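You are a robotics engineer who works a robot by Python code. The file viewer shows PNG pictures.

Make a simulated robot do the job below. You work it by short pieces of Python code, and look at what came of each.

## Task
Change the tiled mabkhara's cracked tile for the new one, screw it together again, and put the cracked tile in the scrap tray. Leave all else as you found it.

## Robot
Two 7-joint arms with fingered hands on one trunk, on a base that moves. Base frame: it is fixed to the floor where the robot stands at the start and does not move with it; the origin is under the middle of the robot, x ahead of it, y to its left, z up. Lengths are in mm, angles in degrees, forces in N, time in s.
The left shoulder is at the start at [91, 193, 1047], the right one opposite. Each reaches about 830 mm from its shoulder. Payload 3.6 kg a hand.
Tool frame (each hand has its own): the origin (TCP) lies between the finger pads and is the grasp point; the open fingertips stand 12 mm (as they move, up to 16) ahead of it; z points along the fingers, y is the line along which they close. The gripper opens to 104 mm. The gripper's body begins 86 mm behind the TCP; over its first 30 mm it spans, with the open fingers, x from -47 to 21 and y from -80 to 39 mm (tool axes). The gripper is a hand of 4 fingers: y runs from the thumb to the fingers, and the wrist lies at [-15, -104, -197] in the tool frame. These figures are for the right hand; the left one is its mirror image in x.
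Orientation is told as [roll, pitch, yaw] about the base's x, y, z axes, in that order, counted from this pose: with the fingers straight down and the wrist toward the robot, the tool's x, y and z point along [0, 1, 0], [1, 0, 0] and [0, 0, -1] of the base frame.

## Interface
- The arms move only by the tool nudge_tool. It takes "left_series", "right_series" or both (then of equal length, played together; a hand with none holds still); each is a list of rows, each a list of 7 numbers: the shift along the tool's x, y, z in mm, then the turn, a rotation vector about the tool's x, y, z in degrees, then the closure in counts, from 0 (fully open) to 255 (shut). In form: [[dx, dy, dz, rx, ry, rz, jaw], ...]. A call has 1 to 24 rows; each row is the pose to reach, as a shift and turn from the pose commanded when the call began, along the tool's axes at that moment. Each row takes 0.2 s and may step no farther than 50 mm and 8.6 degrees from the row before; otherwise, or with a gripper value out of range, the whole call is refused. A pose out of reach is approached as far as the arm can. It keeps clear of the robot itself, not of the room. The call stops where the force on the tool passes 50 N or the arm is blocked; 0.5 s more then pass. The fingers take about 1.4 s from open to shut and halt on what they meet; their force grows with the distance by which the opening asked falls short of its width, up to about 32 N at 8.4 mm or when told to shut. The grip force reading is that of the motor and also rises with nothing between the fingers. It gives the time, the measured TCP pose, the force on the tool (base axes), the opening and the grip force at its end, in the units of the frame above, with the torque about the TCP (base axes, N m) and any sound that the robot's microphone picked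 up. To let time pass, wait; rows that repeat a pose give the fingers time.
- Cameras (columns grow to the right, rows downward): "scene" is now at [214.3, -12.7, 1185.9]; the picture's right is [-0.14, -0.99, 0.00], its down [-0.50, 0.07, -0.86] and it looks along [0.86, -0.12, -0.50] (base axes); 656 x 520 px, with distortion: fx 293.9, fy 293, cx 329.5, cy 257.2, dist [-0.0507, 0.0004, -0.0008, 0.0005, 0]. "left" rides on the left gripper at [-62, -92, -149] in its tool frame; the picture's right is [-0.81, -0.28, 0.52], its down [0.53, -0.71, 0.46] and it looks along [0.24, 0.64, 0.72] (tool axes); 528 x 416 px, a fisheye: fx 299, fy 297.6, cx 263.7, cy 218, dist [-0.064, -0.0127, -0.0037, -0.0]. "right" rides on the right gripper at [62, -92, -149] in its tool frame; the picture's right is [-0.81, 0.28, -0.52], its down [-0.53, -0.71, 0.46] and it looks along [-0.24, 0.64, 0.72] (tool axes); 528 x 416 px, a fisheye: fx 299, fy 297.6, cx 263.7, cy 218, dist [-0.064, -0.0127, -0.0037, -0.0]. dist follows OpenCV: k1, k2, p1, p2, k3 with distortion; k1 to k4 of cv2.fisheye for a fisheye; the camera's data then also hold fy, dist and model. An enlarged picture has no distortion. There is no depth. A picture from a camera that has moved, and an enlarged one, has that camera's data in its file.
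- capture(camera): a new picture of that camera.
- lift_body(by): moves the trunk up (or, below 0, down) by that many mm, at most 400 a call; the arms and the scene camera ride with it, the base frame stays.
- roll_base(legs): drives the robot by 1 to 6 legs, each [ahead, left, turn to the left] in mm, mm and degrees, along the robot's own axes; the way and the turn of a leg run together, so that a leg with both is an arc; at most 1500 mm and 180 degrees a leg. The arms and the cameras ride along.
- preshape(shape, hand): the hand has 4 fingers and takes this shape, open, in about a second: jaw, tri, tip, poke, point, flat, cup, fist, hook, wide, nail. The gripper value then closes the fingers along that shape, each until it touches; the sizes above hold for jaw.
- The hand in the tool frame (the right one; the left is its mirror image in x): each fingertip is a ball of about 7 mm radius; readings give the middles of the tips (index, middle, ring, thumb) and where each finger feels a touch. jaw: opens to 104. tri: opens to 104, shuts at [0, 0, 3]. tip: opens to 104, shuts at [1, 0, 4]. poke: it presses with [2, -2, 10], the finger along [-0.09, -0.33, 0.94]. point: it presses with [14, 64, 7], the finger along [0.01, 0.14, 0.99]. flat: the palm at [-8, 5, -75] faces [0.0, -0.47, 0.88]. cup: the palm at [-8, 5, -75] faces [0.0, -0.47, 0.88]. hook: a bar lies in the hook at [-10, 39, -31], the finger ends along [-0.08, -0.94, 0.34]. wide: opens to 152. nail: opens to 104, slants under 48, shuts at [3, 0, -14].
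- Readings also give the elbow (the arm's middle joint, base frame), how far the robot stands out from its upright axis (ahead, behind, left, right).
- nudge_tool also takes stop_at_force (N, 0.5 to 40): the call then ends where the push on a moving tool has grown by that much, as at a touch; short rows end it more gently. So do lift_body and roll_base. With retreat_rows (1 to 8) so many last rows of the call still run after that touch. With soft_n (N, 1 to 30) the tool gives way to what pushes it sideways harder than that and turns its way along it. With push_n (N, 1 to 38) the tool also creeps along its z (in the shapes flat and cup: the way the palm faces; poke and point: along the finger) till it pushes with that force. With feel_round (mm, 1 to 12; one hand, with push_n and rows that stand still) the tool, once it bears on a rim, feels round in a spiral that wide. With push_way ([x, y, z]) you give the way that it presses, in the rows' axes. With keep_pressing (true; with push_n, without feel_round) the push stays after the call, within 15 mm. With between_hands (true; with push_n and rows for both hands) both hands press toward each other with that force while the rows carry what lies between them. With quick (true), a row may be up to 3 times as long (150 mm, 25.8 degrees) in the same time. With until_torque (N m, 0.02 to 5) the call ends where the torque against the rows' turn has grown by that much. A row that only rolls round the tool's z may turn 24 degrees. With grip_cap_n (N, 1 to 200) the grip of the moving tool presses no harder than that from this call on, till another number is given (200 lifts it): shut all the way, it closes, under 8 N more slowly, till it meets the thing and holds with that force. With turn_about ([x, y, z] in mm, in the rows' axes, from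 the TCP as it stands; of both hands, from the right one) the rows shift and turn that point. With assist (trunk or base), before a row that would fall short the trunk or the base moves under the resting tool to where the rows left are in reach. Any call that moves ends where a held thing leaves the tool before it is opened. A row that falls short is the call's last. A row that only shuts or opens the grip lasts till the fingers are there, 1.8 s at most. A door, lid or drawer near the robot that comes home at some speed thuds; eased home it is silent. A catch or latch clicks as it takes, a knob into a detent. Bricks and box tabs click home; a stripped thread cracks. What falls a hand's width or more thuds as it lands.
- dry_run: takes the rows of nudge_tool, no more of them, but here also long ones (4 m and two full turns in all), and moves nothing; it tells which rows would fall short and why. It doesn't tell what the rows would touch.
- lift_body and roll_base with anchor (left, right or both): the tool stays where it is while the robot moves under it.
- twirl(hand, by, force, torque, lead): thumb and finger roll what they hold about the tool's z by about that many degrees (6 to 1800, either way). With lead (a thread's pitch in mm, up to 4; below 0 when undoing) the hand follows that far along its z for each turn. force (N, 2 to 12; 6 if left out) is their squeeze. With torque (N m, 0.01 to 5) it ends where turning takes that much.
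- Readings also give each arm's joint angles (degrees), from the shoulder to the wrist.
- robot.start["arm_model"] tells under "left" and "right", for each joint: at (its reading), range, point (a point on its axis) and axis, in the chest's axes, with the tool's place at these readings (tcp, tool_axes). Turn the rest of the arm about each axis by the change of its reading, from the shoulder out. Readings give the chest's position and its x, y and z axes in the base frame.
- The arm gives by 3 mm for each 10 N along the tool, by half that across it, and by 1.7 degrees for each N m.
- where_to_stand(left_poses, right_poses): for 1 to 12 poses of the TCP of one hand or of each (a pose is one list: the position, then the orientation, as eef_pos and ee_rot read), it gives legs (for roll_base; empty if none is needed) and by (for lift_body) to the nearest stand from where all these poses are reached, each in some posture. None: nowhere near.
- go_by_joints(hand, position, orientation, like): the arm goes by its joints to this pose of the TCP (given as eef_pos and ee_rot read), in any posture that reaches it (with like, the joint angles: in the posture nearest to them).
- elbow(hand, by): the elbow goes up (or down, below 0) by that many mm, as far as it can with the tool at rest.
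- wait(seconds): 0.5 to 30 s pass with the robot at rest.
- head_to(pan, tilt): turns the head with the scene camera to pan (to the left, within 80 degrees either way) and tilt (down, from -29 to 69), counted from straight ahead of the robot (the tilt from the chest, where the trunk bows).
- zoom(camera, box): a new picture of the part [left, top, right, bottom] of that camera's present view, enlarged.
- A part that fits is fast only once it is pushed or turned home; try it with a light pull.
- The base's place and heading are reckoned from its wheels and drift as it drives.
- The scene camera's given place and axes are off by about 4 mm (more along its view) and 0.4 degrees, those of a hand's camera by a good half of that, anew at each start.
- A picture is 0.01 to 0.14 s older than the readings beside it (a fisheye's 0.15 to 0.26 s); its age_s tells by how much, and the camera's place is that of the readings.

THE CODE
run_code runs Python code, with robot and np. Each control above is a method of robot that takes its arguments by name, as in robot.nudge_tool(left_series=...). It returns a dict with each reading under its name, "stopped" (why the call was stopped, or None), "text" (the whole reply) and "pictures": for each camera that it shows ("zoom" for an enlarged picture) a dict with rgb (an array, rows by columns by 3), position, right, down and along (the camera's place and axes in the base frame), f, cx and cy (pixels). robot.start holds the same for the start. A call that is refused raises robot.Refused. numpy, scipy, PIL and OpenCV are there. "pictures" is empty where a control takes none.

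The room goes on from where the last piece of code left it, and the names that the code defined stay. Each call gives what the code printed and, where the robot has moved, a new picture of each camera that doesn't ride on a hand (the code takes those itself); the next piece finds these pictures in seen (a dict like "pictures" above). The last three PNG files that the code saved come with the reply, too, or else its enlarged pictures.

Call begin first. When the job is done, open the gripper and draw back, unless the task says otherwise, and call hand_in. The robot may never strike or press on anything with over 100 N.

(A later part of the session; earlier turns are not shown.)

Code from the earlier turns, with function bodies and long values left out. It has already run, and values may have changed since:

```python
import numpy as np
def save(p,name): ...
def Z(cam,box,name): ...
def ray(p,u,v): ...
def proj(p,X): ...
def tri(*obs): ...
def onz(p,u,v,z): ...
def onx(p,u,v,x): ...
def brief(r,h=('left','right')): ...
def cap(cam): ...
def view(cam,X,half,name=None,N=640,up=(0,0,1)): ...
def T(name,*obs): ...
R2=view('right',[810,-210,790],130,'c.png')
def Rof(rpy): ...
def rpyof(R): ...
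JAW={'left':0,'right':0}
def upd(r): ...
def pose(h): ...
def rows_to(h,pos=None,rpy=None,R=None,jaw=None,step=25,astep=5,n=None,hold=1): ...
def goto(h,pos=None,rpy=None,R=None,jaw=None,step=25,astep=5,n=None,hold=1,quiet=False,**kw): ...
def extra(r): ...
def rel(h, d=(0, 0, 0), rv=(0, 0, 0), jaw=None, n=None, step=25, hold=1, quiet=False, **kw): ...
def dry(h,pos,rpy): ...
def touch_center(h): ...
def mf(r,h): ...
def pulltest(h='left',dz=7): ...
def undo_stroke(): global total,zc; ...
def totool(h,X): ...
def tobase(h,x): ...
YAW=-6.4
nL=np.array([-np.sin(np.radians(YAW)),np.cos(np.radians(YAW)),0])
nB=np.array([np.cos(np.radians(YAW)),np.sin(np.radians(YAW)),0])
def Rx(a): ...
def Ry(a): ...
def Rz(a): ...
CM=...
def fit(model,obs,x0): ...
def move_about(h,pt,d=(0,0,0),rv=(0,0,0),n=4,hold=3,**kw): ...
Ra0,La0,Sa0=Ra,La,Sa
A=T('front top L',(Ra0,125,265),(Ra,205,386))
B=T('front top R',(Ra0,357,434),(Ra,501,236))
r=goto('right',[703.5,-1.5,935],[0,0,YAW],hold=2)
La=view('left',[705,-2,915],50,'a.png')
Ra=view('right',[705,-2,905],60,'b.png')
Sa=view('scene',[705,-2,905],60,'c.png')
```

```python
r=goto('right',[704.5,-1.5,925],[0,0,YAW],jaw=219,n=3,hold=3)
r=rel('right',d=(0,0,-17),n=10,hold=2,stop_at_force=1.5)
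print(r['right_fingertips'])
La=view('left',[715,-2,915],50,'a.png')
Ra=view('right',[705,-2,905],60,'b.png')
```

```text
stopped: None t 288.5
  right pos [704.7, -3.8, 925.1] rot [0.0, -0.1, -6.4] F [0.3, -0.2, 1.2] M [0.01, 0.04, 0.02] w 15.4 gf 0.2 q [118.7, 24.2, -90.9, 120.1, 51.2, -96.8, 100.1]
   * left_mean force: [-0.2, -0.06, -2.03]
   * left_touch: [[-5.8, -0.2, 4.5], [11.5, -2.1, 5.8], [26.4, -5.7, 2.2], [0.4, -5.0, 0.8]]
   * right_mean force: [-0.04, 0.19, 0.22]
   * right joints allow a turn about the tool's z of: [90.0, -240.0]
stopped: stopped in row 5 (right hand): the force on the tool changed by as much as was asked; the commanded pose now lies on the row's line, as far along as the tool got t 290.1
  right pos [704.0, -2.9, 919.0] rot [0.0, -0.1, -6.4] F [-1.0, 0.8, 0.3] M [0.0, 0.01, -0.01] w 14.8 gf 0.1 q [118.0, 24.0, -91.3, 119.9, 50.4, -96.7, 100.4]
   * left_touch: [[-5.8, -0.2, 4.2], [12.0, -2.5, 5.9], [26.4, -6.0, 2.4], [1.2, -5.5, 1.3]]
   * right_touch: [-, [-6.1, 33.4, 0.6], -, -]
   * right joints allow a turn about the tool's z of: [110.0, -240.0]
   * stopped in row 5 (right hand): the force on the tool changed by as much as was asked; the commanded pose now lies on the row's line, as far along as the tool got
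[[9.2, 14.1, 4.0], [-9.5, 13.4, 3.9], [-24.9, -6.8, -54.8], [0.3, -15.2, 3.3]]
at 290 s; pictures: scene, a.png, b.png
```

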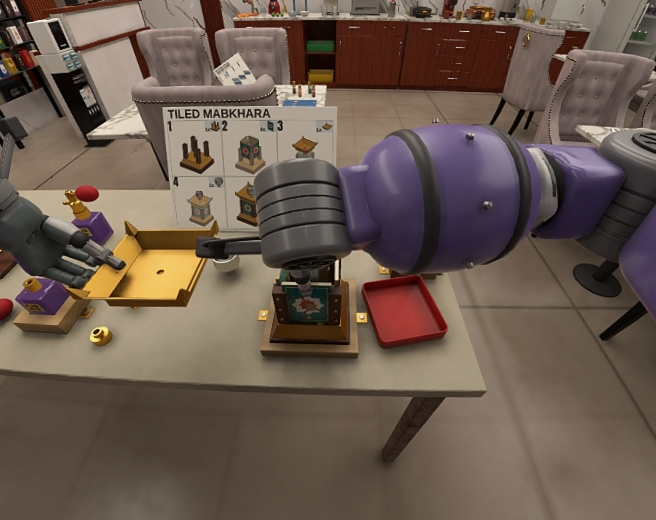

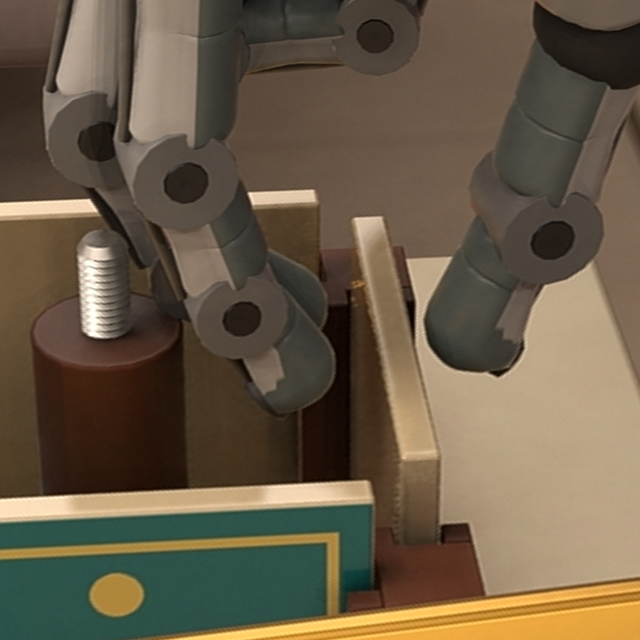

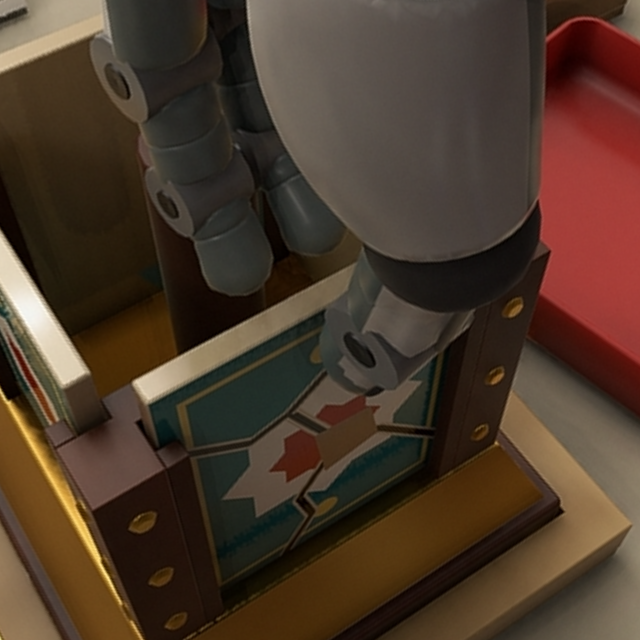

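```python
r=rel('right',d=(0,0,5),n=2,hold=1,quiet=True)
r=rel('right',d=-3*nB-7*nL,jaw=227,n=3,hold=4)
r=rel('right',d=(0,0,-13),n=10,hold=2,stop_at_force=1.5)
print(r['right_fingertips'])
La=view('left',[715,-2,915],50,'a.png')
Ra=view('right',[705,-2,905],60,'b.png')
```

```text
stopped: None t 292.2
  right pos [700.9, -9.3, 923.7] rot [0.0, -0.1, -6.4] F [-0.7, -0.4, 0.2] M [0.02, 0.02, -0.01] w 12.3 gf 0.1 q [118.3, 25.4, -90.6, 121.6, 51.0, -97.3, 100.2]
   * left_mean force: [0.05, 0.02, -2.35]
   * left_touch: [[-5.6, 0.1, 4.9], [10.7, -2.4, 5.7], [27.7, -6.0, 1.3], [1.3, -4.6, 1.7]]
   * right_mean force: [-0.02, 0.11, 0.1]
   * right joints allow a turn about the tool's z of: [110.0, -250.0]
stopped: None t 294.8
  right pos [702.0, -9.1, 911.6] rot [0.0, -0.1, -6.4] F [-0.1, -0.7, 0.4] M [0.01, 0.03, -0.01] w 12.3 gf 0.1 q [116.8, 25.3, -91.7, 121.3, 49.1, -96.6, 100.5]
   * left_mean force: [-0.06, 0.14, -2.23]
   * left_touch: [[-7.2, 0.3, 4.2], [10.8, -1.2, 5.8], [26.8, -6.3, 2.0], [1.2, -5.3, 1.1]]
   * right_mean force: [0.24, -0.01, 0.01]
   * right joints allow a turn about the tool's z of: [80.0, -250.0]
[[8.7, 12.0, 3.6], [-9.5, 13.3, 3.8], [-24.9, -6.8, -54.8], [0.2, -14.2, 2.4]]
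at 295 s; pictures: scene, a.png, b.png
```

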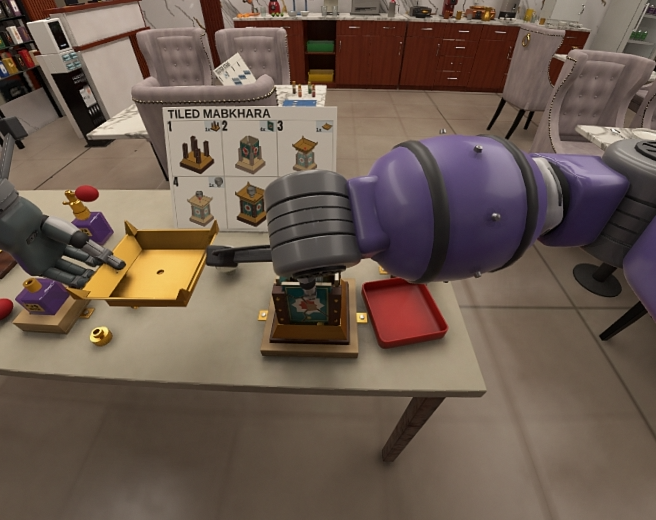

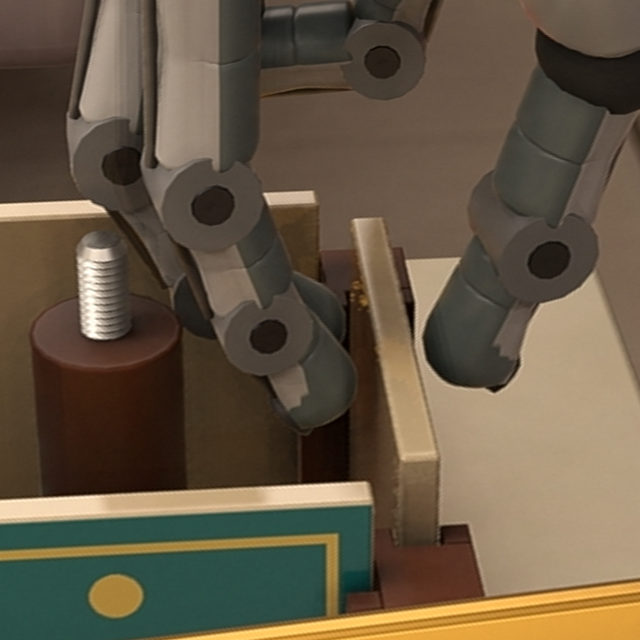

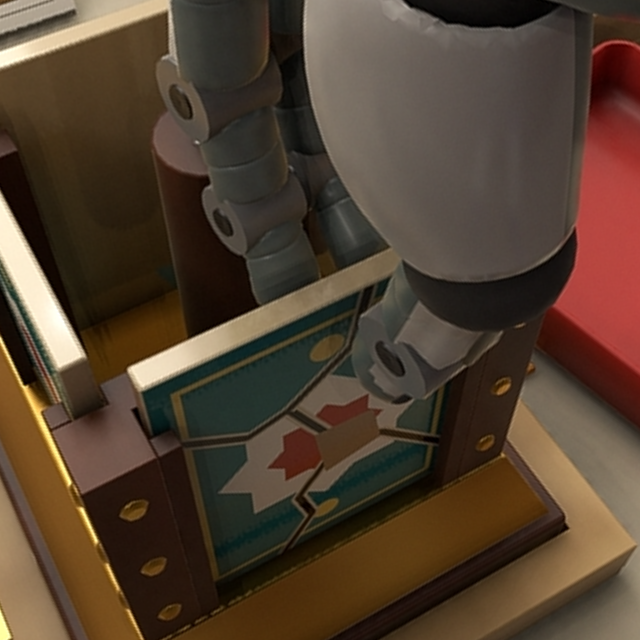

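```python
r=rel('right',d=(0,0,-2.5),n=3,hold=2,stop_at_force=1.5)
r=rel('right',jaw=255,n=1,hold=4,grip_cap_n=12)
print(r['right_fingertips'])
old_grasp=pose('right')
La=view('left',[715,-2,915],50,'a.png')
Ra=view('right',[705,-2,905],60,'b.png')
```

```text
stopped: None t 296.0
  right pos [700.6, -8.1, 908.2] rot [0.0, -0.1, -6.4] F [0.2, -0.8, 0.0] M [0.0, 0.0, 0.04] w 12.3 gf 0.1 q [116.5, 25.3, -91.9, 121.3, 48.6, -96.5, 100.7]
   * left_mean force: [-0.16, 0.03, -1.88]
   * left_touch: [[-5.9, -0.1, 3.1], [11.4, -2.2, 6.1], [27.8, -6.2, 2.5], [0.7, -4.8, 1.2]]
   * right_mean force: [-0.24, -0.08, 0.26]
   * right joints allow a turn about the tool's z of: [80.0, -250.0]
stopped: None t 297.9
  right pos [700.8, -8.3, 908.0] rot [0.0, -0.1, -6.5] F [1.4, -0.3, -0.1] M [-0.03, 0.0, -0.05] w 2.2 gf 12.2 q [116.5, 25.3, -91.9, 121.3, 48.6, -96.5, 100.8]
   * left_mean force: [-0.11, -0.01, -2.24]
   * left_touch: [[-6.6, 0.1, 4.2], [10.0, -1.9, 6.9], [26.5, -5.7, 1.1], [-0.1, -5.2, 0.7]]
   * right_mean force: [0.75, -0.16, 0.07]
   * right_touch: [[9.1, 2.5, 3.5], [-8.9, 3.0, 3.2], -, [-0.1, -3.2, 2.1]]
   * right joints allow a turn about the tool's z of: [80.0, -250.0]
[[9.1, 7.3, 3.9], [-9.1, 8.5, 2.9], [-24.6, -6.0, -63.8], [0.3, -9.3, 2.3]]
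at 298 s; pictures: scene, a.png, b.png
```

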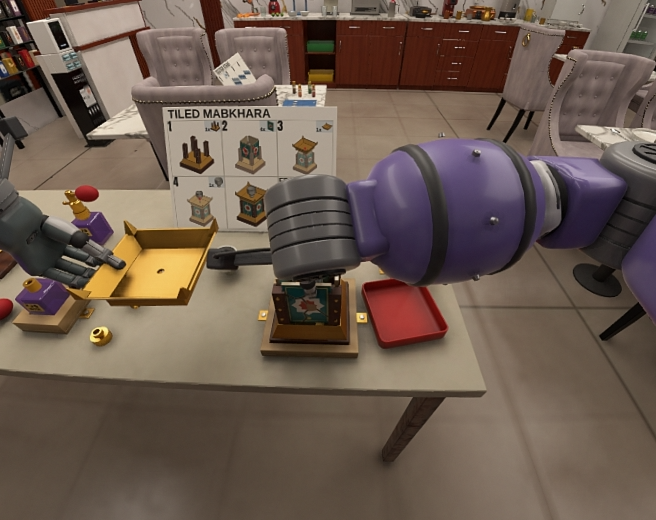

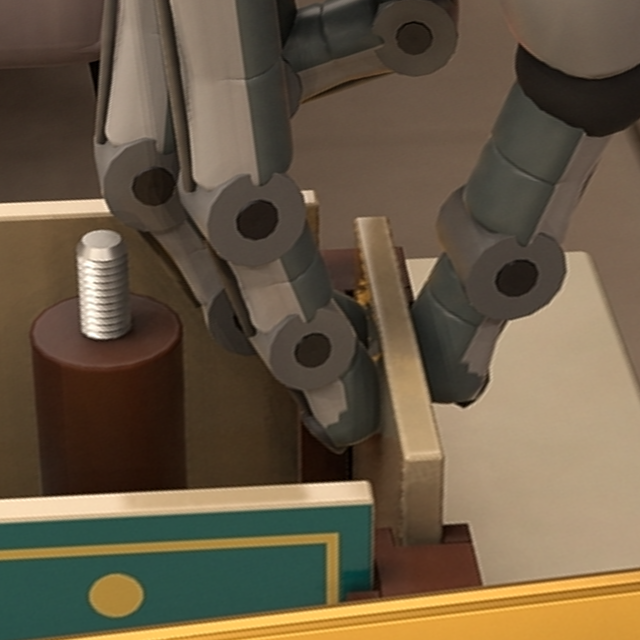

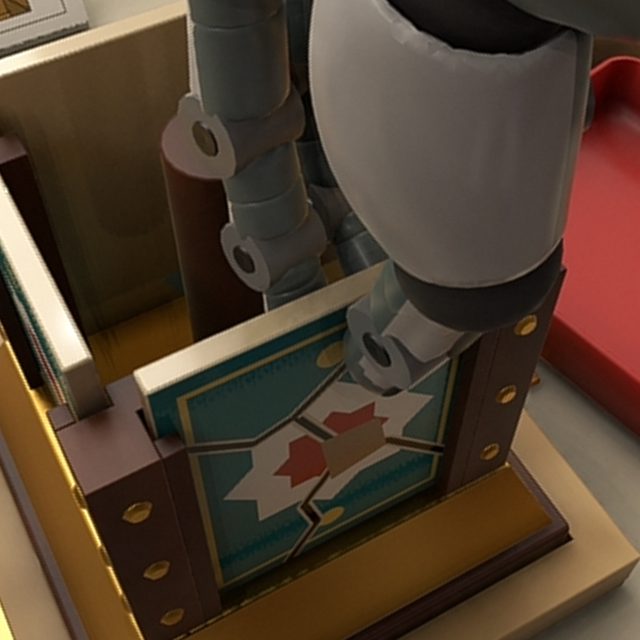

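```python
r=rel('right',d=(0.5,0,30),n=12,hold=3,stop_at_force=6)
if not r['stopped']:
    r=rel('right',d=(0,0,35),n=12,hold=3,stop_at_force=6)
La=view('left',[705,-2,925],70,'a.png')
Ra=view('right',[705,-2,925],70,'b.png')
Sa=view('scene',[705,-2,915],70,'c.png')
```

```text
stopped: None t 301.2
  right pos [701.0, -8.1, 938.7] rot [0.0, -0.2, -6.5] F [0.4, -0.1, -0.7] M [0.02, -0.04, -0.05] w 2.0 gf 12.6 q [119.0, 25.2, -88.3, 121.5, 52.8, -98.9, 99.2]
   * left_mean force: [-0.06, 0.0, -2.17]
   * left_touch: [[-5.9, -0.7, 3.3], [9.2, -1.8, 6.9], [27.1, -5.5, 1.7], [0.3, -5.1, 1.1]]
   * right_mean force: [0.76, 0.08, -1.16]
   * right_touch: [[8.5, 1.5, 4.5], [-9.2, 2.8, 3.0], -, [-0.8, -2.2, 3.5]]
   * right joints allow a turn about the tool's z of: [110.0, -250.0]
stopped: None t 304.4
  right pos [702.5, -7.3, 973.2] rot [0.0, -0.2, -6.4] F [-0.2, -0.3, -0.7] M [0.01, -0.02, 0.0] w 1.7 gf 12.3 q [122.7, 25.0, -85.3, 120.9, 57.8, -100.5, 97.7]
   * left_mean force: [-0.16, -0.06, -2.38]
   * left_touch: [[-5.3, -1.1, 4.4], [8.4, -1.8, 6.5], [26.9, -5.3, 1.1], [0.2, -5.0, 0.7]]
   * right_mean force: [0.04, -0.12, -0.99]
   * right_touch: [[8.9, 2.9, 4.1], [-8.8, 2.3, 3.5], -, [0.8, -3.7, 3.4]]
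   * right joints allow a turn about the tool's z of: [120.0, -240.0]
at 304 s; pictures: scene, a.png, b.png, c.png
```

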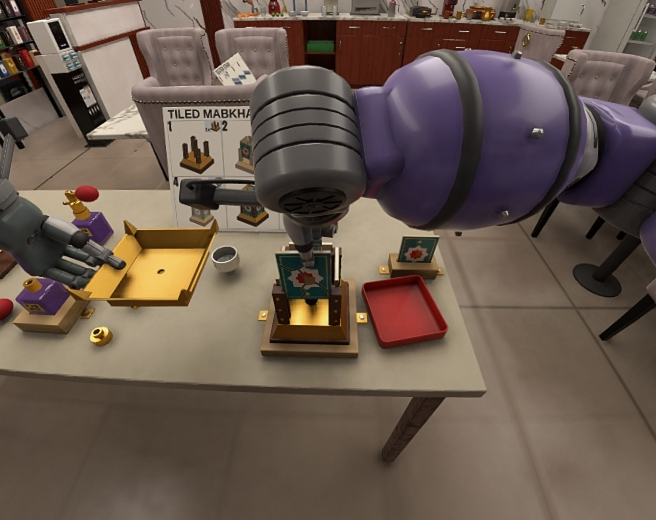

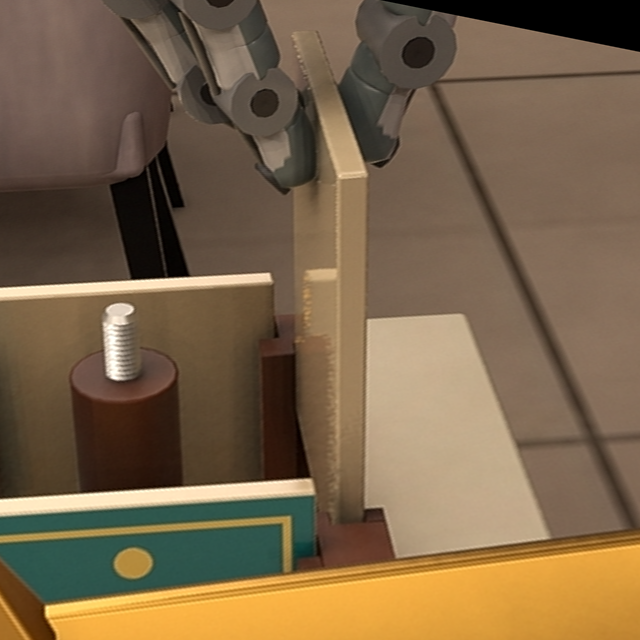

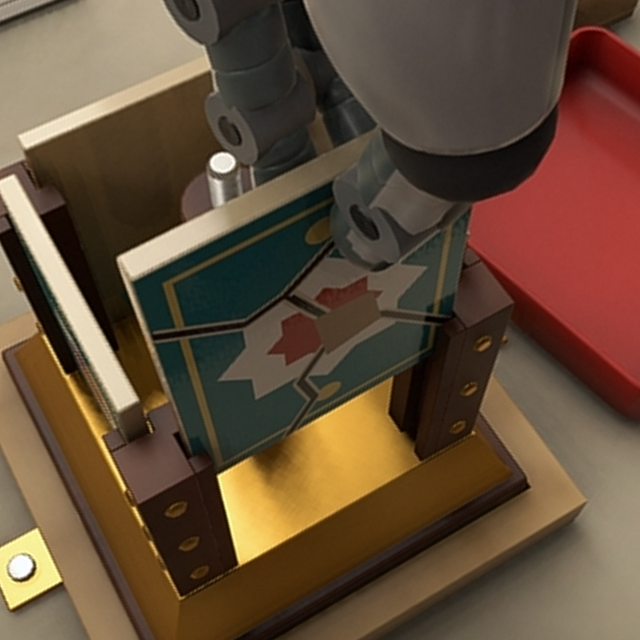

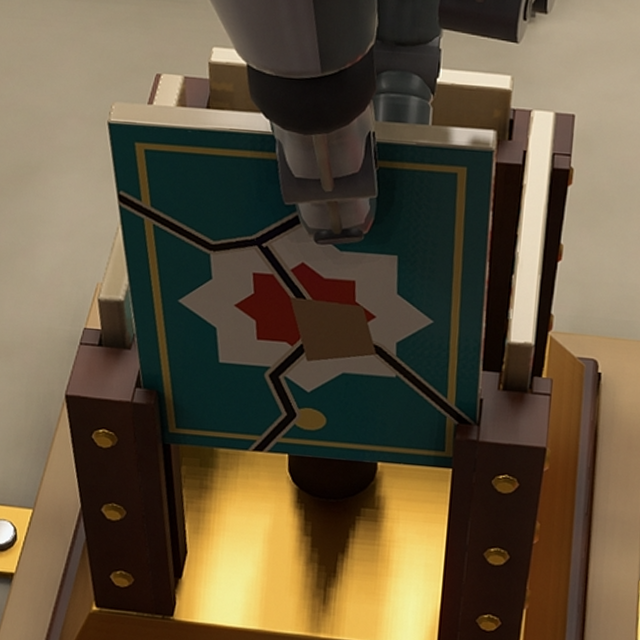

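```python
r=rel('right',d=(0,0,13),n=6,hold=3,stop_at_force=5)
ref_in=pose('right')
def three(tag=None):
    Lq=view('left',[705,-2,915],55,'a.png'); Rq=view('right',[705,-2,905],55,'b.png'); Sq=view('scene',[700,0,905],55,'c.png')
    return Lq,Rq,Sq
REF_in=three()
```

```text
stopped: None t 306.4
  right pos [701.6, -9.0, 985.7] rot [0.0, -0.2, -6.4] F [-0.1, -0.1, -0.9] M [0.01, -0.01, -0.01] w 1.7 gf 11.6 q [123.8, 24.9, -83.9, 120.6, 59.4, -101.4, 97.0]
   * left_mean force: [0.08, -0.17, -2.43]
   * left_touch: [[-6.2, -1.4, 4.2], [8.6, -3.1, 7.7], [27.7, -6.2, 1.2], [0.3, -5.3, 0.7]]
   * right_mean force: [-0.24, -0.23, -0.55]
   * right_touch: [[9.4, 1.6, 3.8], [-8.4, 2.8, 2.8], -, [0.8, -3.1, 2.6]]
   * right joints allow a turn about the tool's z of: [120.0, -240.0]
at 306 s; pictures: scene, a.png, b.png, c.png
```

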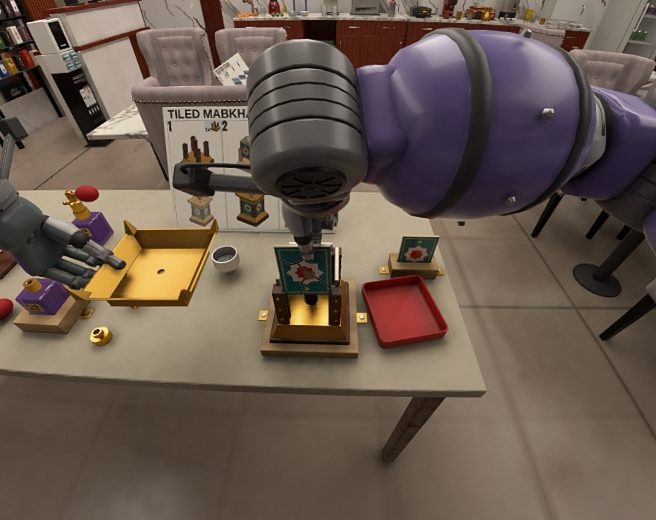

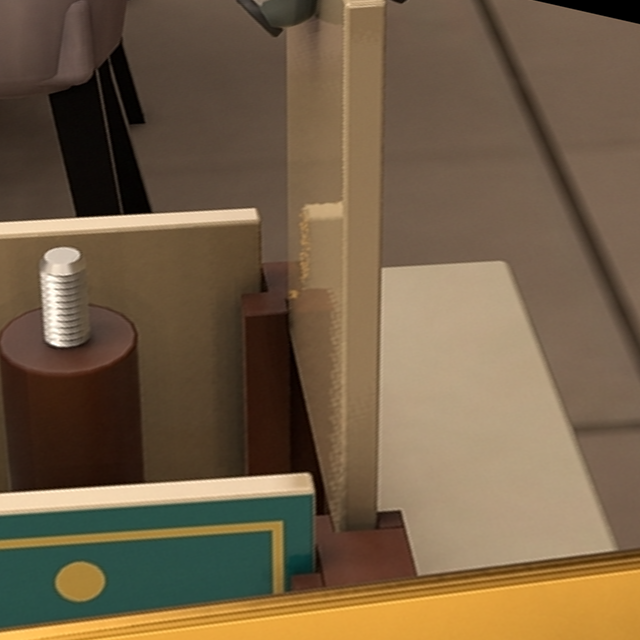

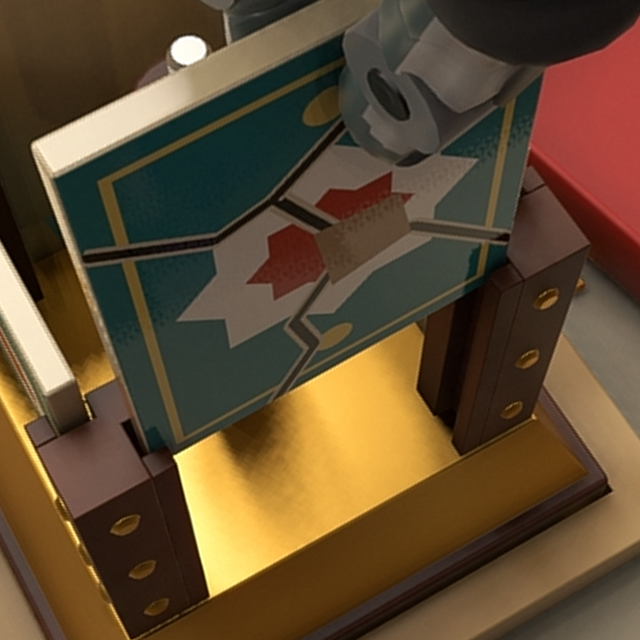

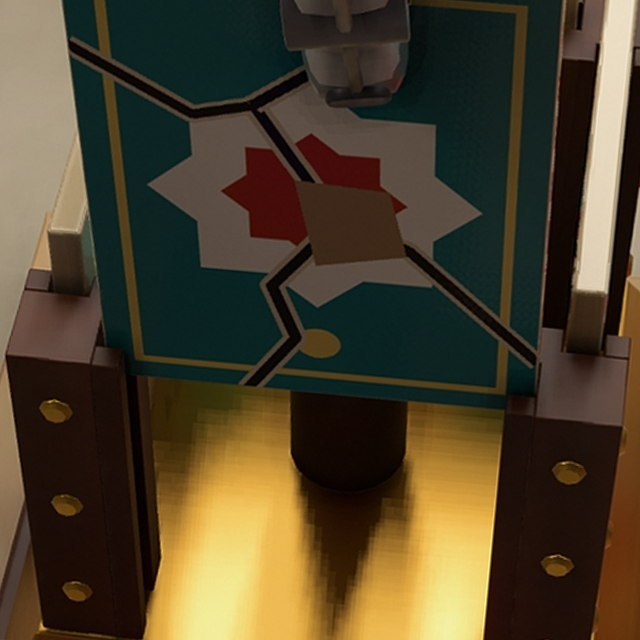

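```python
r=rel('right',d=(0,0,10),n=5,hold=3,stop_at_force=5)
ref_out=pose('right')
REF_out=three()
```

```text
stopped: None t 308.2
  right pos [703.0, -7.8, 996.1] rot [0.0, -0.1, -6.4] F [0.7, -0.1, -1.0] M [0.01, 0.01, -0.02] w 1.7 gf 12.3 q [124.6, 24.8, -82.7, 120.3, 60.7, -102.2, 96.4]
   * left_mean force: [0.36, -0.4, -2.2]
   * left_touch: [[-5.7, -0.8, 3.8], [9.2, -2.1, 7.7], [27.3, -5.8, -0.4], [-0.8, -5.2, 1.1]]
   * right_mean force: [-0.1, 0.09, -0.55]
   * right_touch: [[8.7, 2.7, 3.9], [-8.7, 3.2, 2.8], -, [1.6, -4.1, 2.6]]
   * right joints allow a turn about the tool's z of: [120.0, -240.0]
at 308 s; pictures: scene, a.png, b.png, c.png
```

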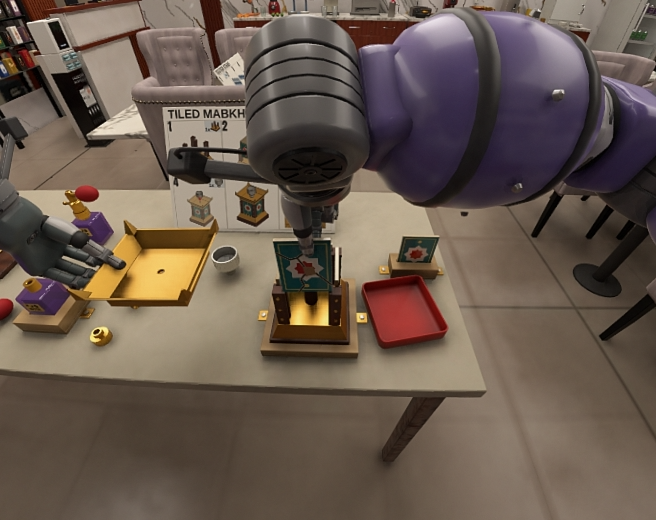

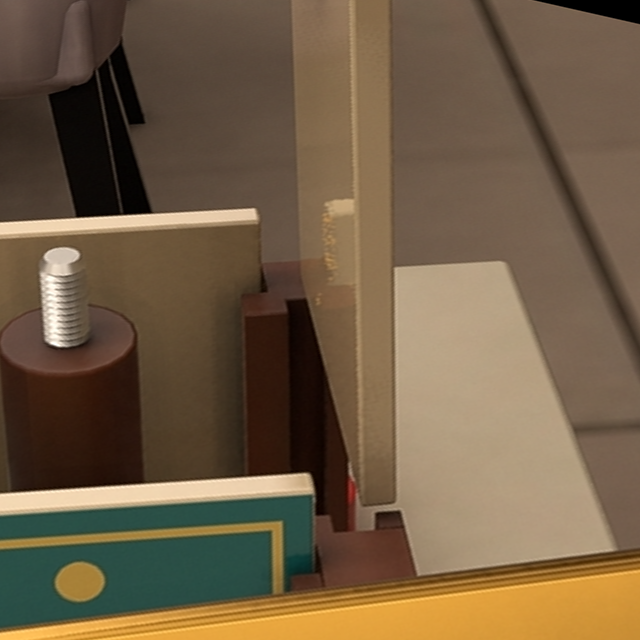

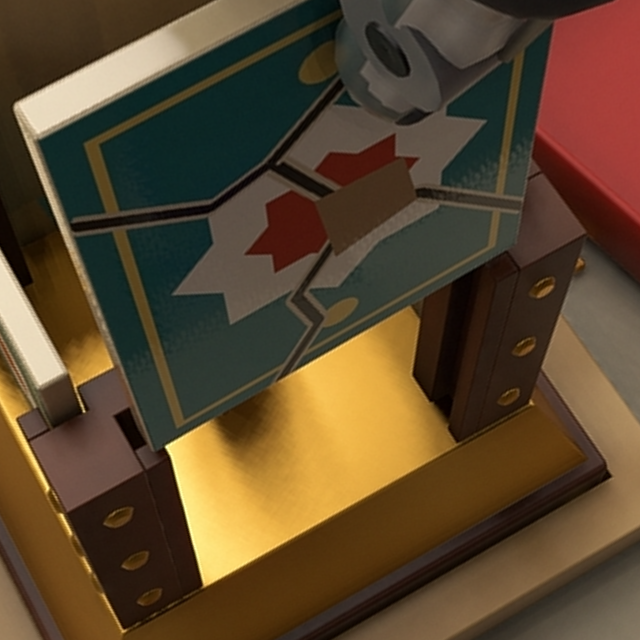

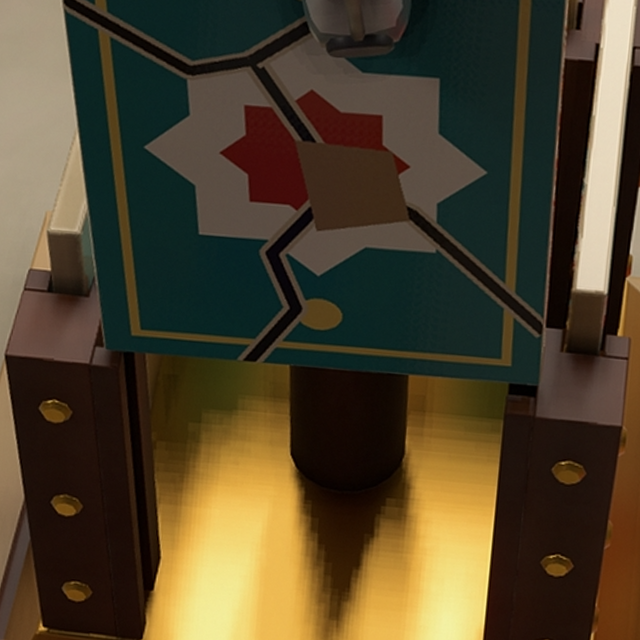

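```python
r=rel('right',d=(-5,0,25),n=3,hold=0,quiet=True)
Sg=view('scene',[700,0,905],55)
r=goto('right',[735,-185,1010],[0,0,-6.4],step=20,hold=3)
Ra=view('right',[790,-200,790],130,'b.png')
Sa=view('scene',[790,-200,790],130,'c.png')
GL=view('left',[705,-2,915],55,'a.png'); GS=view('scene',[700,0,905],55)
```

```text
stopped: None t 312.2
  right pos [735.5, -185.8, 1010.0] rot [0.0, -0.1, -6.4] F [0.9, 0.3, -0.4] M [0.0, 0.03, -0.02] w 2.6 gf 12.3 q [126.4, 57.1, -82.7, 124.0, 64.1, -87.2, 72.3]
   * left_mean force: [0.1, 0.16, -2.54]
   * left_touch: [[-5.4, -1.3, 4.1], [8.6, -1.2, 6.4], [27.0, -5.3, 0.8], [0.5, -5.6, 1.4]]
   * right_mean force: [0.18, -0.2, -1.09]
   * right_touch: [[9.4, 1.6, 4.0], [-9.3, 3.1, 3.0], -, [0.9, -3.6, 3.2]]
   * right joints allow a turn about the tool's z of: [130.0, -220.0]
at 312 s; pictures: scene, b.png, c.png, a.png
```

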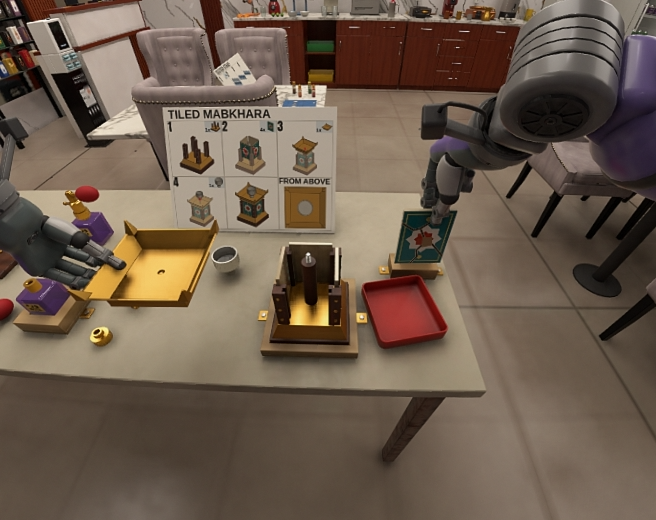

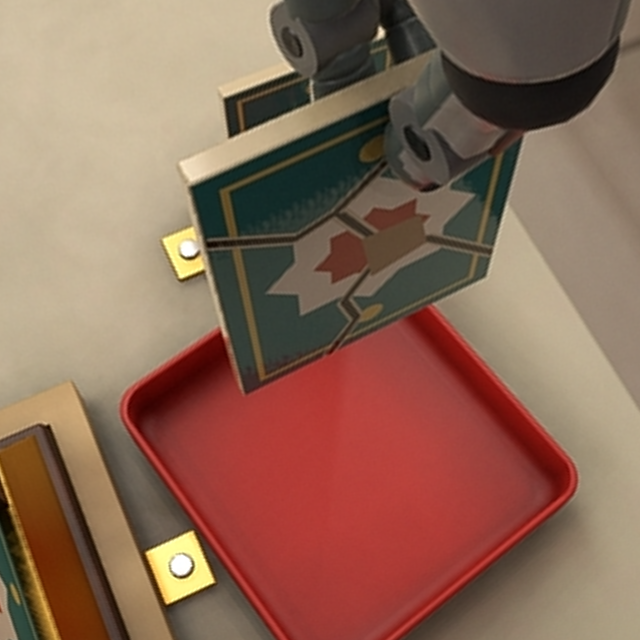

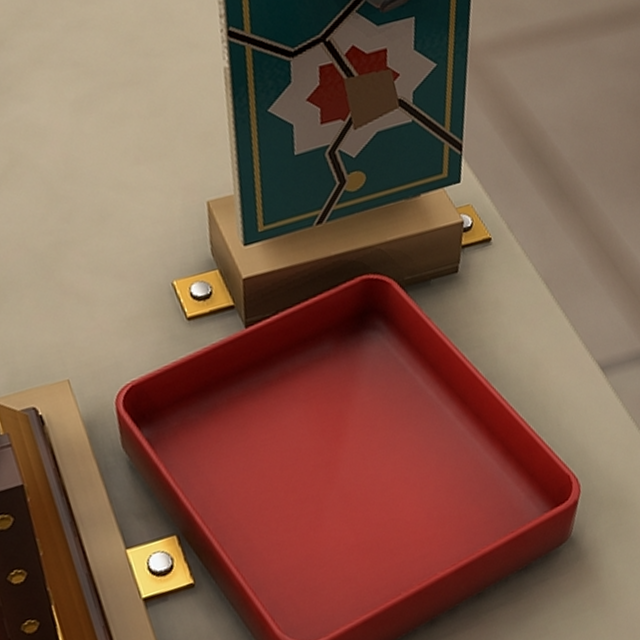

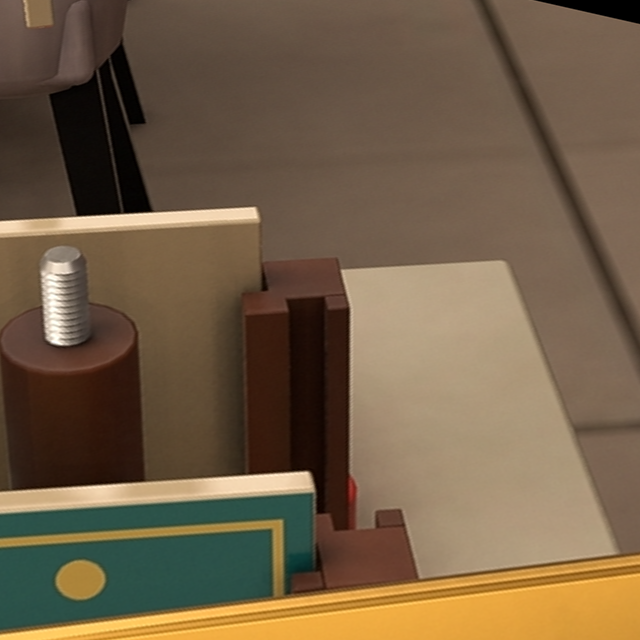

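```python
T('BL',(Ra,124,402),(R2,96,412)); T('FR',(Ra,573,482),(R2,523,573))
print([onz(Ra,*uv,776) for uv in [(124,402),(573,482),(430,308),(215,332),(130,432),(275,635),(395,635),(560,505)]])
print([onz(Sa,*uv,776) for uv in [(119,398),(378,277),(576,492),(300,645)]])
print('tile corners in tool')
for nm,o in {'BL':[(Ra,246,394),(Sa,245,244)],'BR':[(Ra,489,277),(Sa,461,182)]}.items():
    print(totool('right',T(nm,*o)))
```

```text
BL [ 800.6 -115.   788. ] [1.3, 1.3]
FR [ 681.6 -243.2  799.6] [0.3, 0.3]
[array([ 805.7, -116.3,  776. ]), array([ 683.5, -251.4,  776. ]), array([ 775.3, -246. ,  776. ]), array([ 813.4, -163. ,  776. ]), array([ 793.1, -112.6,  776. ]), array([ 695.3, -122.4,  776. ]), array([ 672.1, -160.1,  776. ]), array([ 678.9, -241.5,  776. ])]
[array([ 799.7, -115. ,  776. ]), array([ 812.1, -239.3,  776. ]), array([ 678.3, -252.7,  776. ]), array([ 666.5, -129.8,  776. ])]
tile corners in tool
BL [ 738.  -145.7  903.9] [1.0, 1.0]
[ 40.1  -2.2 106.1]
BR [ 733.1 -223.3  902.2] [0.9, 0.9]
[-37.5   1.6 107.8]
at 312 s; pictures: none, as the robot has not moved
```

```python
Rt=Rz(5.7)@Rx(58)@Rof([0,0,-90])
tt=np.array([742,-133,753])-Rt@np.array([7.5,0,88]); print(tt,rpyof(Rt))
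print(robot.dry_run(right_series=rows_to('right',tt+[0,0,170],R=Rt,astep=6))['text'])
print(robot.dry_run(right_series=rows_to('right',tt,R=Rt,astep=6))['text'])
r=goto('right',tt+[0,0,170],R=Rt,astep=5,hold=1,grip_cap_n=24)
print(r['right_elbow'])
r=goto('right',tt+[0,0,50],R=Rt,step=15,hold=3)
Ra=view('right',[743,-184,780],110,'b.png')
Sa=view('scene',[743,-200,800],130,'c.png')
```

```text
[ 741.9491406  -208.00413651  799.63289525] [ 3.18055468e-14  5.80000000e+01 -8.43000000e+01]
every row is in reach
right fingertips at the last pose, as now bent (base frame): [[749.0, -206.0, 963.0], [732.0, -210.0, 962.0], [721.0, -264.0, 1009.0], [740.0, -200.0, 977.0]]
every row is in reach
right fingertips at the last pose, as now bent (base frame): [[749.0, -207.0, 793.0], [731.0, -211.0, 792.0], [721.0, -264.0, 839.0], [739.0, -201.0, 807.0]]
stopped: None t 316.4
  right pos [740.7, -207.3, 970.4] rot [-0.2, 58.1, -84.4] F [-0.3, -0.2, -0.8] M [0.0, -0.03, 0.01] w 0.0 gf 24.0 q [115.5, 60.2, -78.1, 93.6, 106.6, -88.0, 118.1]
   * left_touch: [[-6.0, -0.3, 4.0], [11.6, -3.5, 6.4], [26.1, -6.0, 1.8], [1.3, -4.8, 1.3]]
   * right_touch: [[9.4, 1.9, 4.4], [-7.2, 1.7, 2.9], -, [2.6, -4.4, 3.3]]
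   * right joints allow a turn about the tool's z of: [70.0, -210.0]
[482.1, -452.2, 1126.1]
stopped: None t 318.9
  right pos [742.9, -209.5, 849.0] rot [-0.3, 58.0, -84.4] F [0.1, 0.0, -1.7] M [0.02, -0.02, 0.02] w 0.0 gf 23.9 q [104.0, 58.9, -83.3, 90.6, 100.9, -74.2, 111.8]
   * left_mean force: [-0.31, -0.16, -2.07]
   * left_touch: [[-6.3, -1.2, 4.0], [11.6, -3.1, 5.9], [26.8, -5.6, 1.6], [0.7, -4.8, 1.6]]
   * right_mean force: [0.39, 0.15, -1.27]
   * right_touch: [[10.4, 1.5, 4.6], [-8.0, 3.1, 3.7], -, [2.4, -4.1, 3.0]]
   * right joints allow a turn about the tool's z of: [70.0, -70.0]
at 319 s; pictures: scene, b.png, c.png
```

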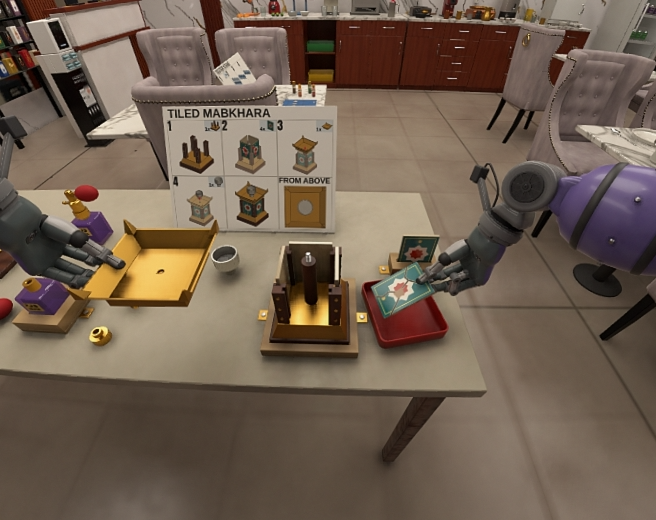

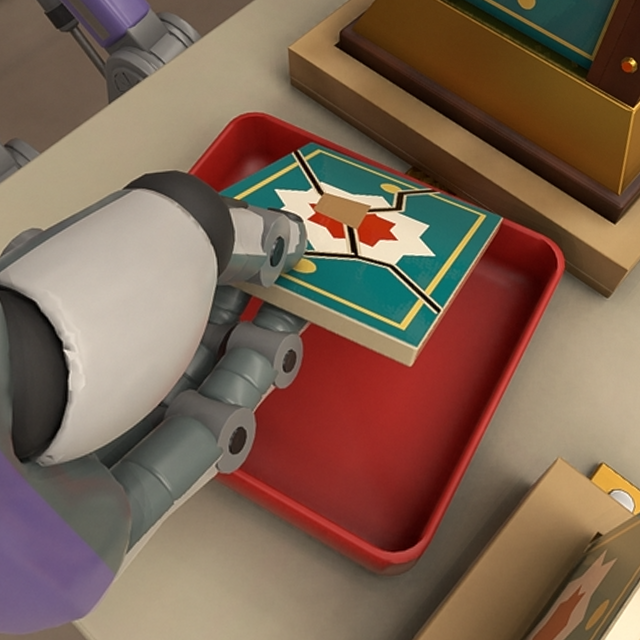

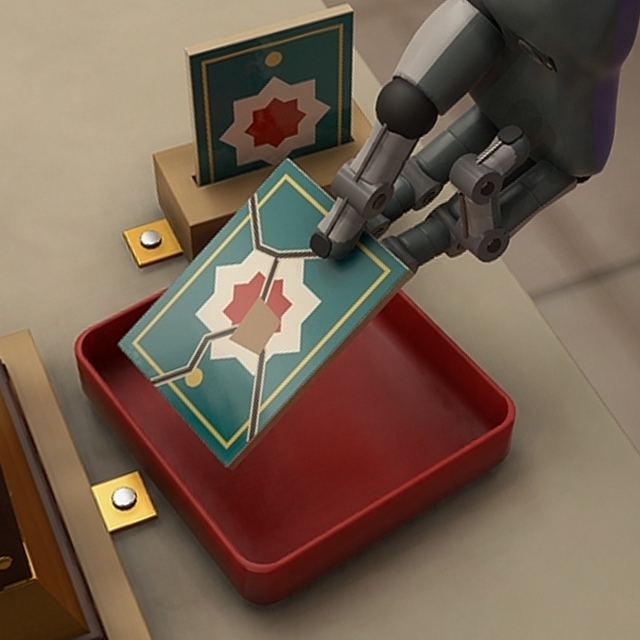

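```python
TM={'BL':[0,37.5,0],'BR':[0,-37.5,0],'TL':[0,37.5,94],'TR':[0,-37.5,94]}
T('BL',(Ra,503,218),(Sa,118,345)); T('BR',(Ra,312,143),(Sa,226,465)); T('TL',(Ra,415,350),(Sa,289,158))
print('tray',[onz(Ra,*uv,776) for uv in [(243,115),(561,255),(395,565)]])
r=rel('right',d=(0,0,-30),n=10,hold=2,stop_at_force=2)
Ra=view('right',[743,-184,780],100,'b.png')
Sa=view('scene',[743,-200,790],110,'c.png')
```

```text
BL [ 775.7 -123.7  796.7] [1.2, 1.2]
BR [ 702.5 -134.2  795.8] [1.3, 1.3]
TL [ 786.3 -209.3  850.6] [1.6, 1.6]
tray [array([ 661.2, -123.4,  776. ]), array([ 798.3, -109. ,  776. ]), array([ 808.1, -236.5,  776. ])]
stopped: None t 321.5
  right pos [742.2, -208.1, 819.5] rot [-0.3, 58.0, -84.4] F [0.1, -0.1, -2.2] M [-0.04, -0.01, 0.03] w 0.3 gf 24.1 q [100.7, 57.8, -83.8, 88.8, 99.6, -71.1, 110.2]
   * left_mean force: [-0.24, -0.07, -2.85]
   * left_touch: [[-6.6, -0.9, 3.9], [11.6, -3.3, 6.1], [25.8, -6.4, 2.6], [1.2, -4.7, 1.3]]
   * right_mean force: [-0.11, 0.1, -0.94]
   * right_touch: [[13.1, 0.7, 4.5], [-14.1, 1.0, 3.2], -, [2.3, -4.9, 3.0]]
   * right joints allow a turn about the tool's z of: [70.0, -70.0]
at 322 s; pictures: scene, b.png, c.png
```

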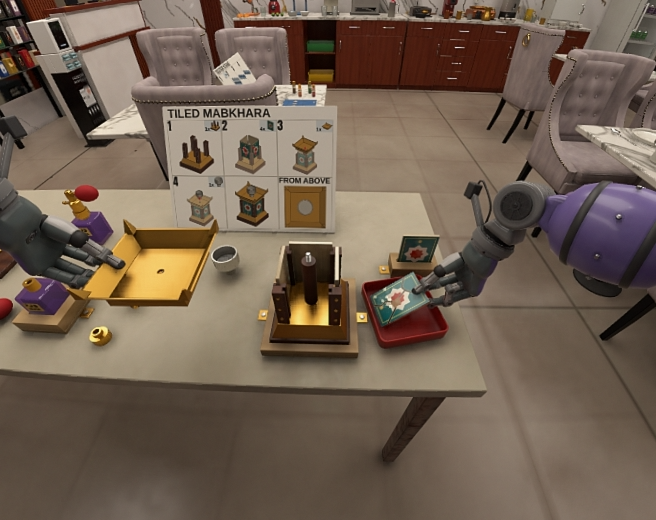

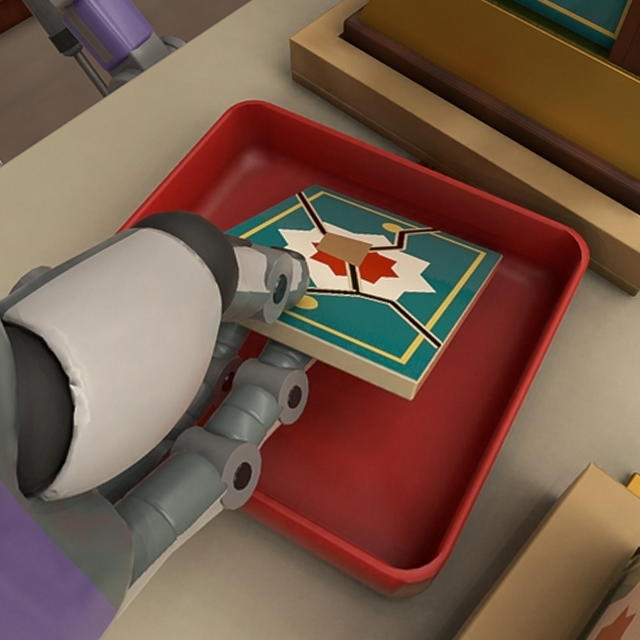

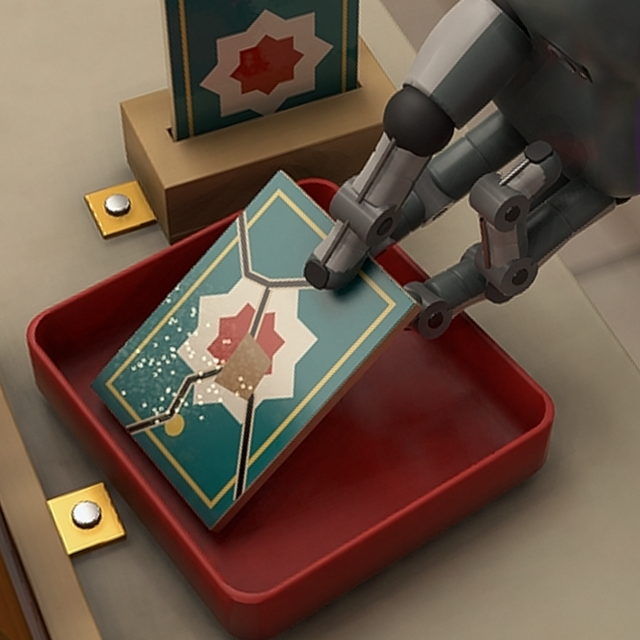

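```python
r=rel('right',d=(0,0,-14),n=7,hold=2,stop_at_force=2.5,grip_cap_n=12)
r=rel('right',d=(0,-5,-12),n=7,hold=2,stop_at_force=2.5,grip_cap_n=7)
Ra=view('right',[743,-184,780],100,'b.png')
Sa=view('scene',[743,-200,790],110,'c.png')
```

```text
stopped: stopped in row 6 (right hand): the force on the tool changed by as much as was asked; the commanded pose now lies on the row's line, as far along as the tool got t 323.1
  right pos [742.8, -208.3, 813.4] rot [-0.3, 57.8, -84.4] F [-0.3, 0.0, 0.3] M [-0.08, 0.03, -0.01] w 1.5 gf 12.1 q [100.0, 57.4, -83.8, 88.1, 99.2, -70.6, 109.8]
   * left_touch: [[-5.5, -0.9, 3.6], [11.8, -3.1, 6.2], [26.3, -5.5, 1.9], [0.7, -5.4, 1.0]]
   * right_touch: [[8.3, 1.8, 4.6], [-9.6, 1.9, 3.1], -, [1.3, -3.7, 3.0]]
   * right joints allow a turn about the tool's z of: [70.0, -70.0]
   * stopped in row 6 (right hand): the force on the tool changed by as much as was asked; the commanded pose now lies on the row's line, as far along as the tool got
stopped: stopped in row 2 (right hand): the force on the tool changed by as much as was asked; the commanded pose now lies on the row's line, as far along as the tool got t 324.1
  right pos [742.7, -209.1, 813.3] rot [-0.3, 57.8, -84.4] F [-0.3, 0.6, 0.6] M [-0.09, 0.02, -0.02] w 1.0 gf 7.8 q [99.9, 57.5, -83.7, 88.0, 99.3, -70.6, 109.7]
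   * left_touch: [[-6.2, -1.7, 4.6], [11.7, -2.5, 6.9], [26.3, -6.0, 2.2], [1.4, -5.9, 0.2]]
   * right_touch: [[9.1, 1.8, 4.1], [-7.8, 2.3, 3.8], -, [0.6, -4.1, 2.7]]
   * right joints allow a turn about the tool's z of: [70.0, -70.0]
   * stopped in row 2 (right hand): the force on the tool changed by as much as was asked; the commanded pose now lies on the row's line, as far along as the tool got
at 324 s; pictures: scene, b.png, c.png
```

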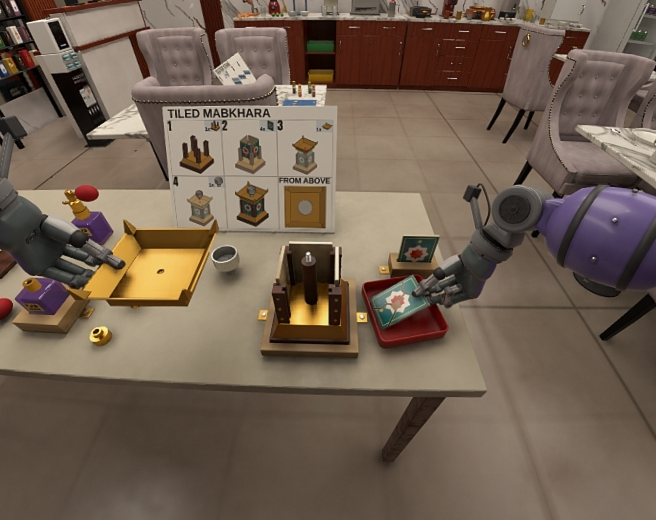

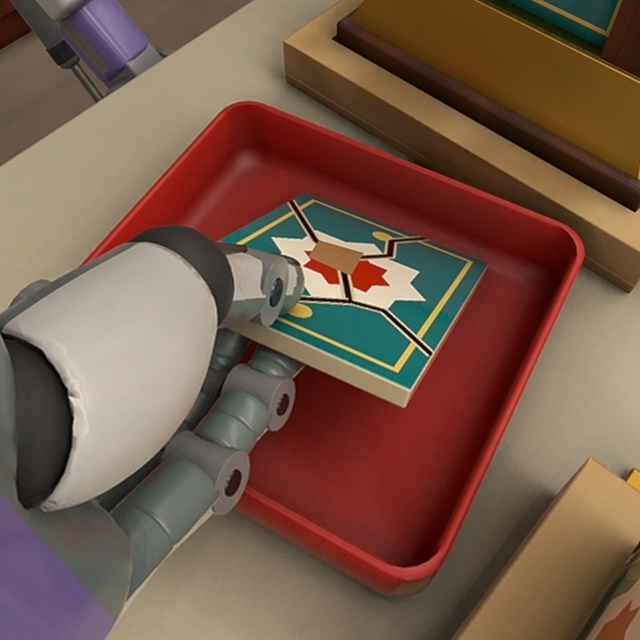

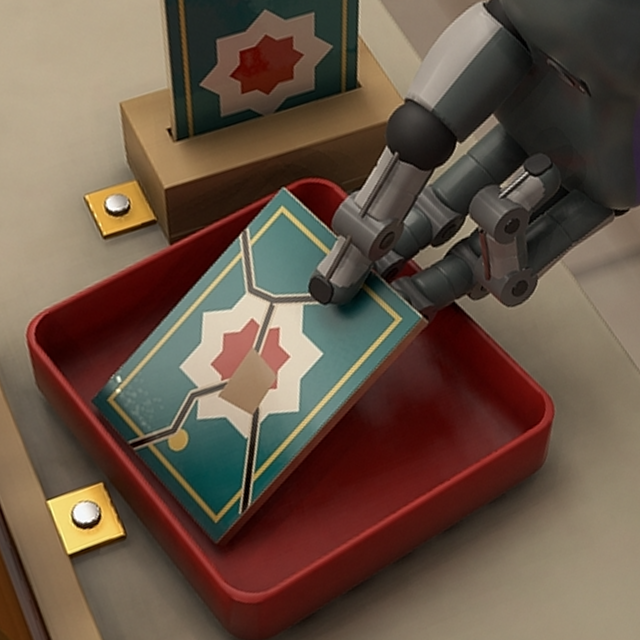

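```python
r=rel('right',jaw=215,n=1,hold=3)
r=rel('right',d=(0,-9,-12),rv=-8*np.array([0.995,0.1,0]),n=8,hold=2,stop_at_force=2)
Ra=view('right',[743,-184,780],100,'b.png')
Sa=view('scene',[743,-200,790],110,'c.png')
```

```text
stopped: None t 326.3
  right pos [743.6, -207.0, 818.0] rot [0.6, 57.4, -83.6] F [1.1, 3.0, 11.4] M [-0.33, 0.03, 0.01] w 14.6 gf 0.1 q [100.4, 57.6, -83.6, 88.6, 98.8, -70.8, 110.4]
   * left_mean force: [-0.04, -0.21, -2.23]
   * left_touch: [[-6.0, -1.4, 3.6], [11.9, -3.0, 5.7], [26.3, -6.0, 2.1], [1.0, -4.8, 0.9]]
   * right_mean force: [0.08, 1.88, 6.45]
   * right_touch: [-, [-8.8, 41.8, -15.2], -, -]
   * right joints allow a turn about the tool's z of: [70.0, -70.0]
stopped: stopped in row 4 (right hand): the force on the tool changed by as much as was asked; the commanded pose now lies on the row's line, as far along as the tool got t 327.6
  right pos [743.2, -209.0, 818.3] rot [0.1, 54.9, -84.1] F [-0.9, 1.4, 7.1] M [-0.27, 0.07, -0.02] w 17.1 gf 0.1 q [101.4, 57.1, -84.0, 89.7, 96.4, -72.1, 112.9]
   * left_touch: [[-6.6, -0.6, 4.4], [12.1, -3.2, 5.8], [26.0, -5.6, 1.8], [1.0, -4.6, 0.1]]
   * right_touch: [[8.7, 9.6, 2.5], [-8.8, 44.8, -13.6], -, -]
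   * right joints allow a turn about the tool's z of: [80.0, -70.0]
   * stopped in row 4 (right hand): the force on the tool changed by as much as was asked; the commanded pose now lies on the row's line, as far along as the tool got
at 328 s; pictures: scene, b.png, c.png
```

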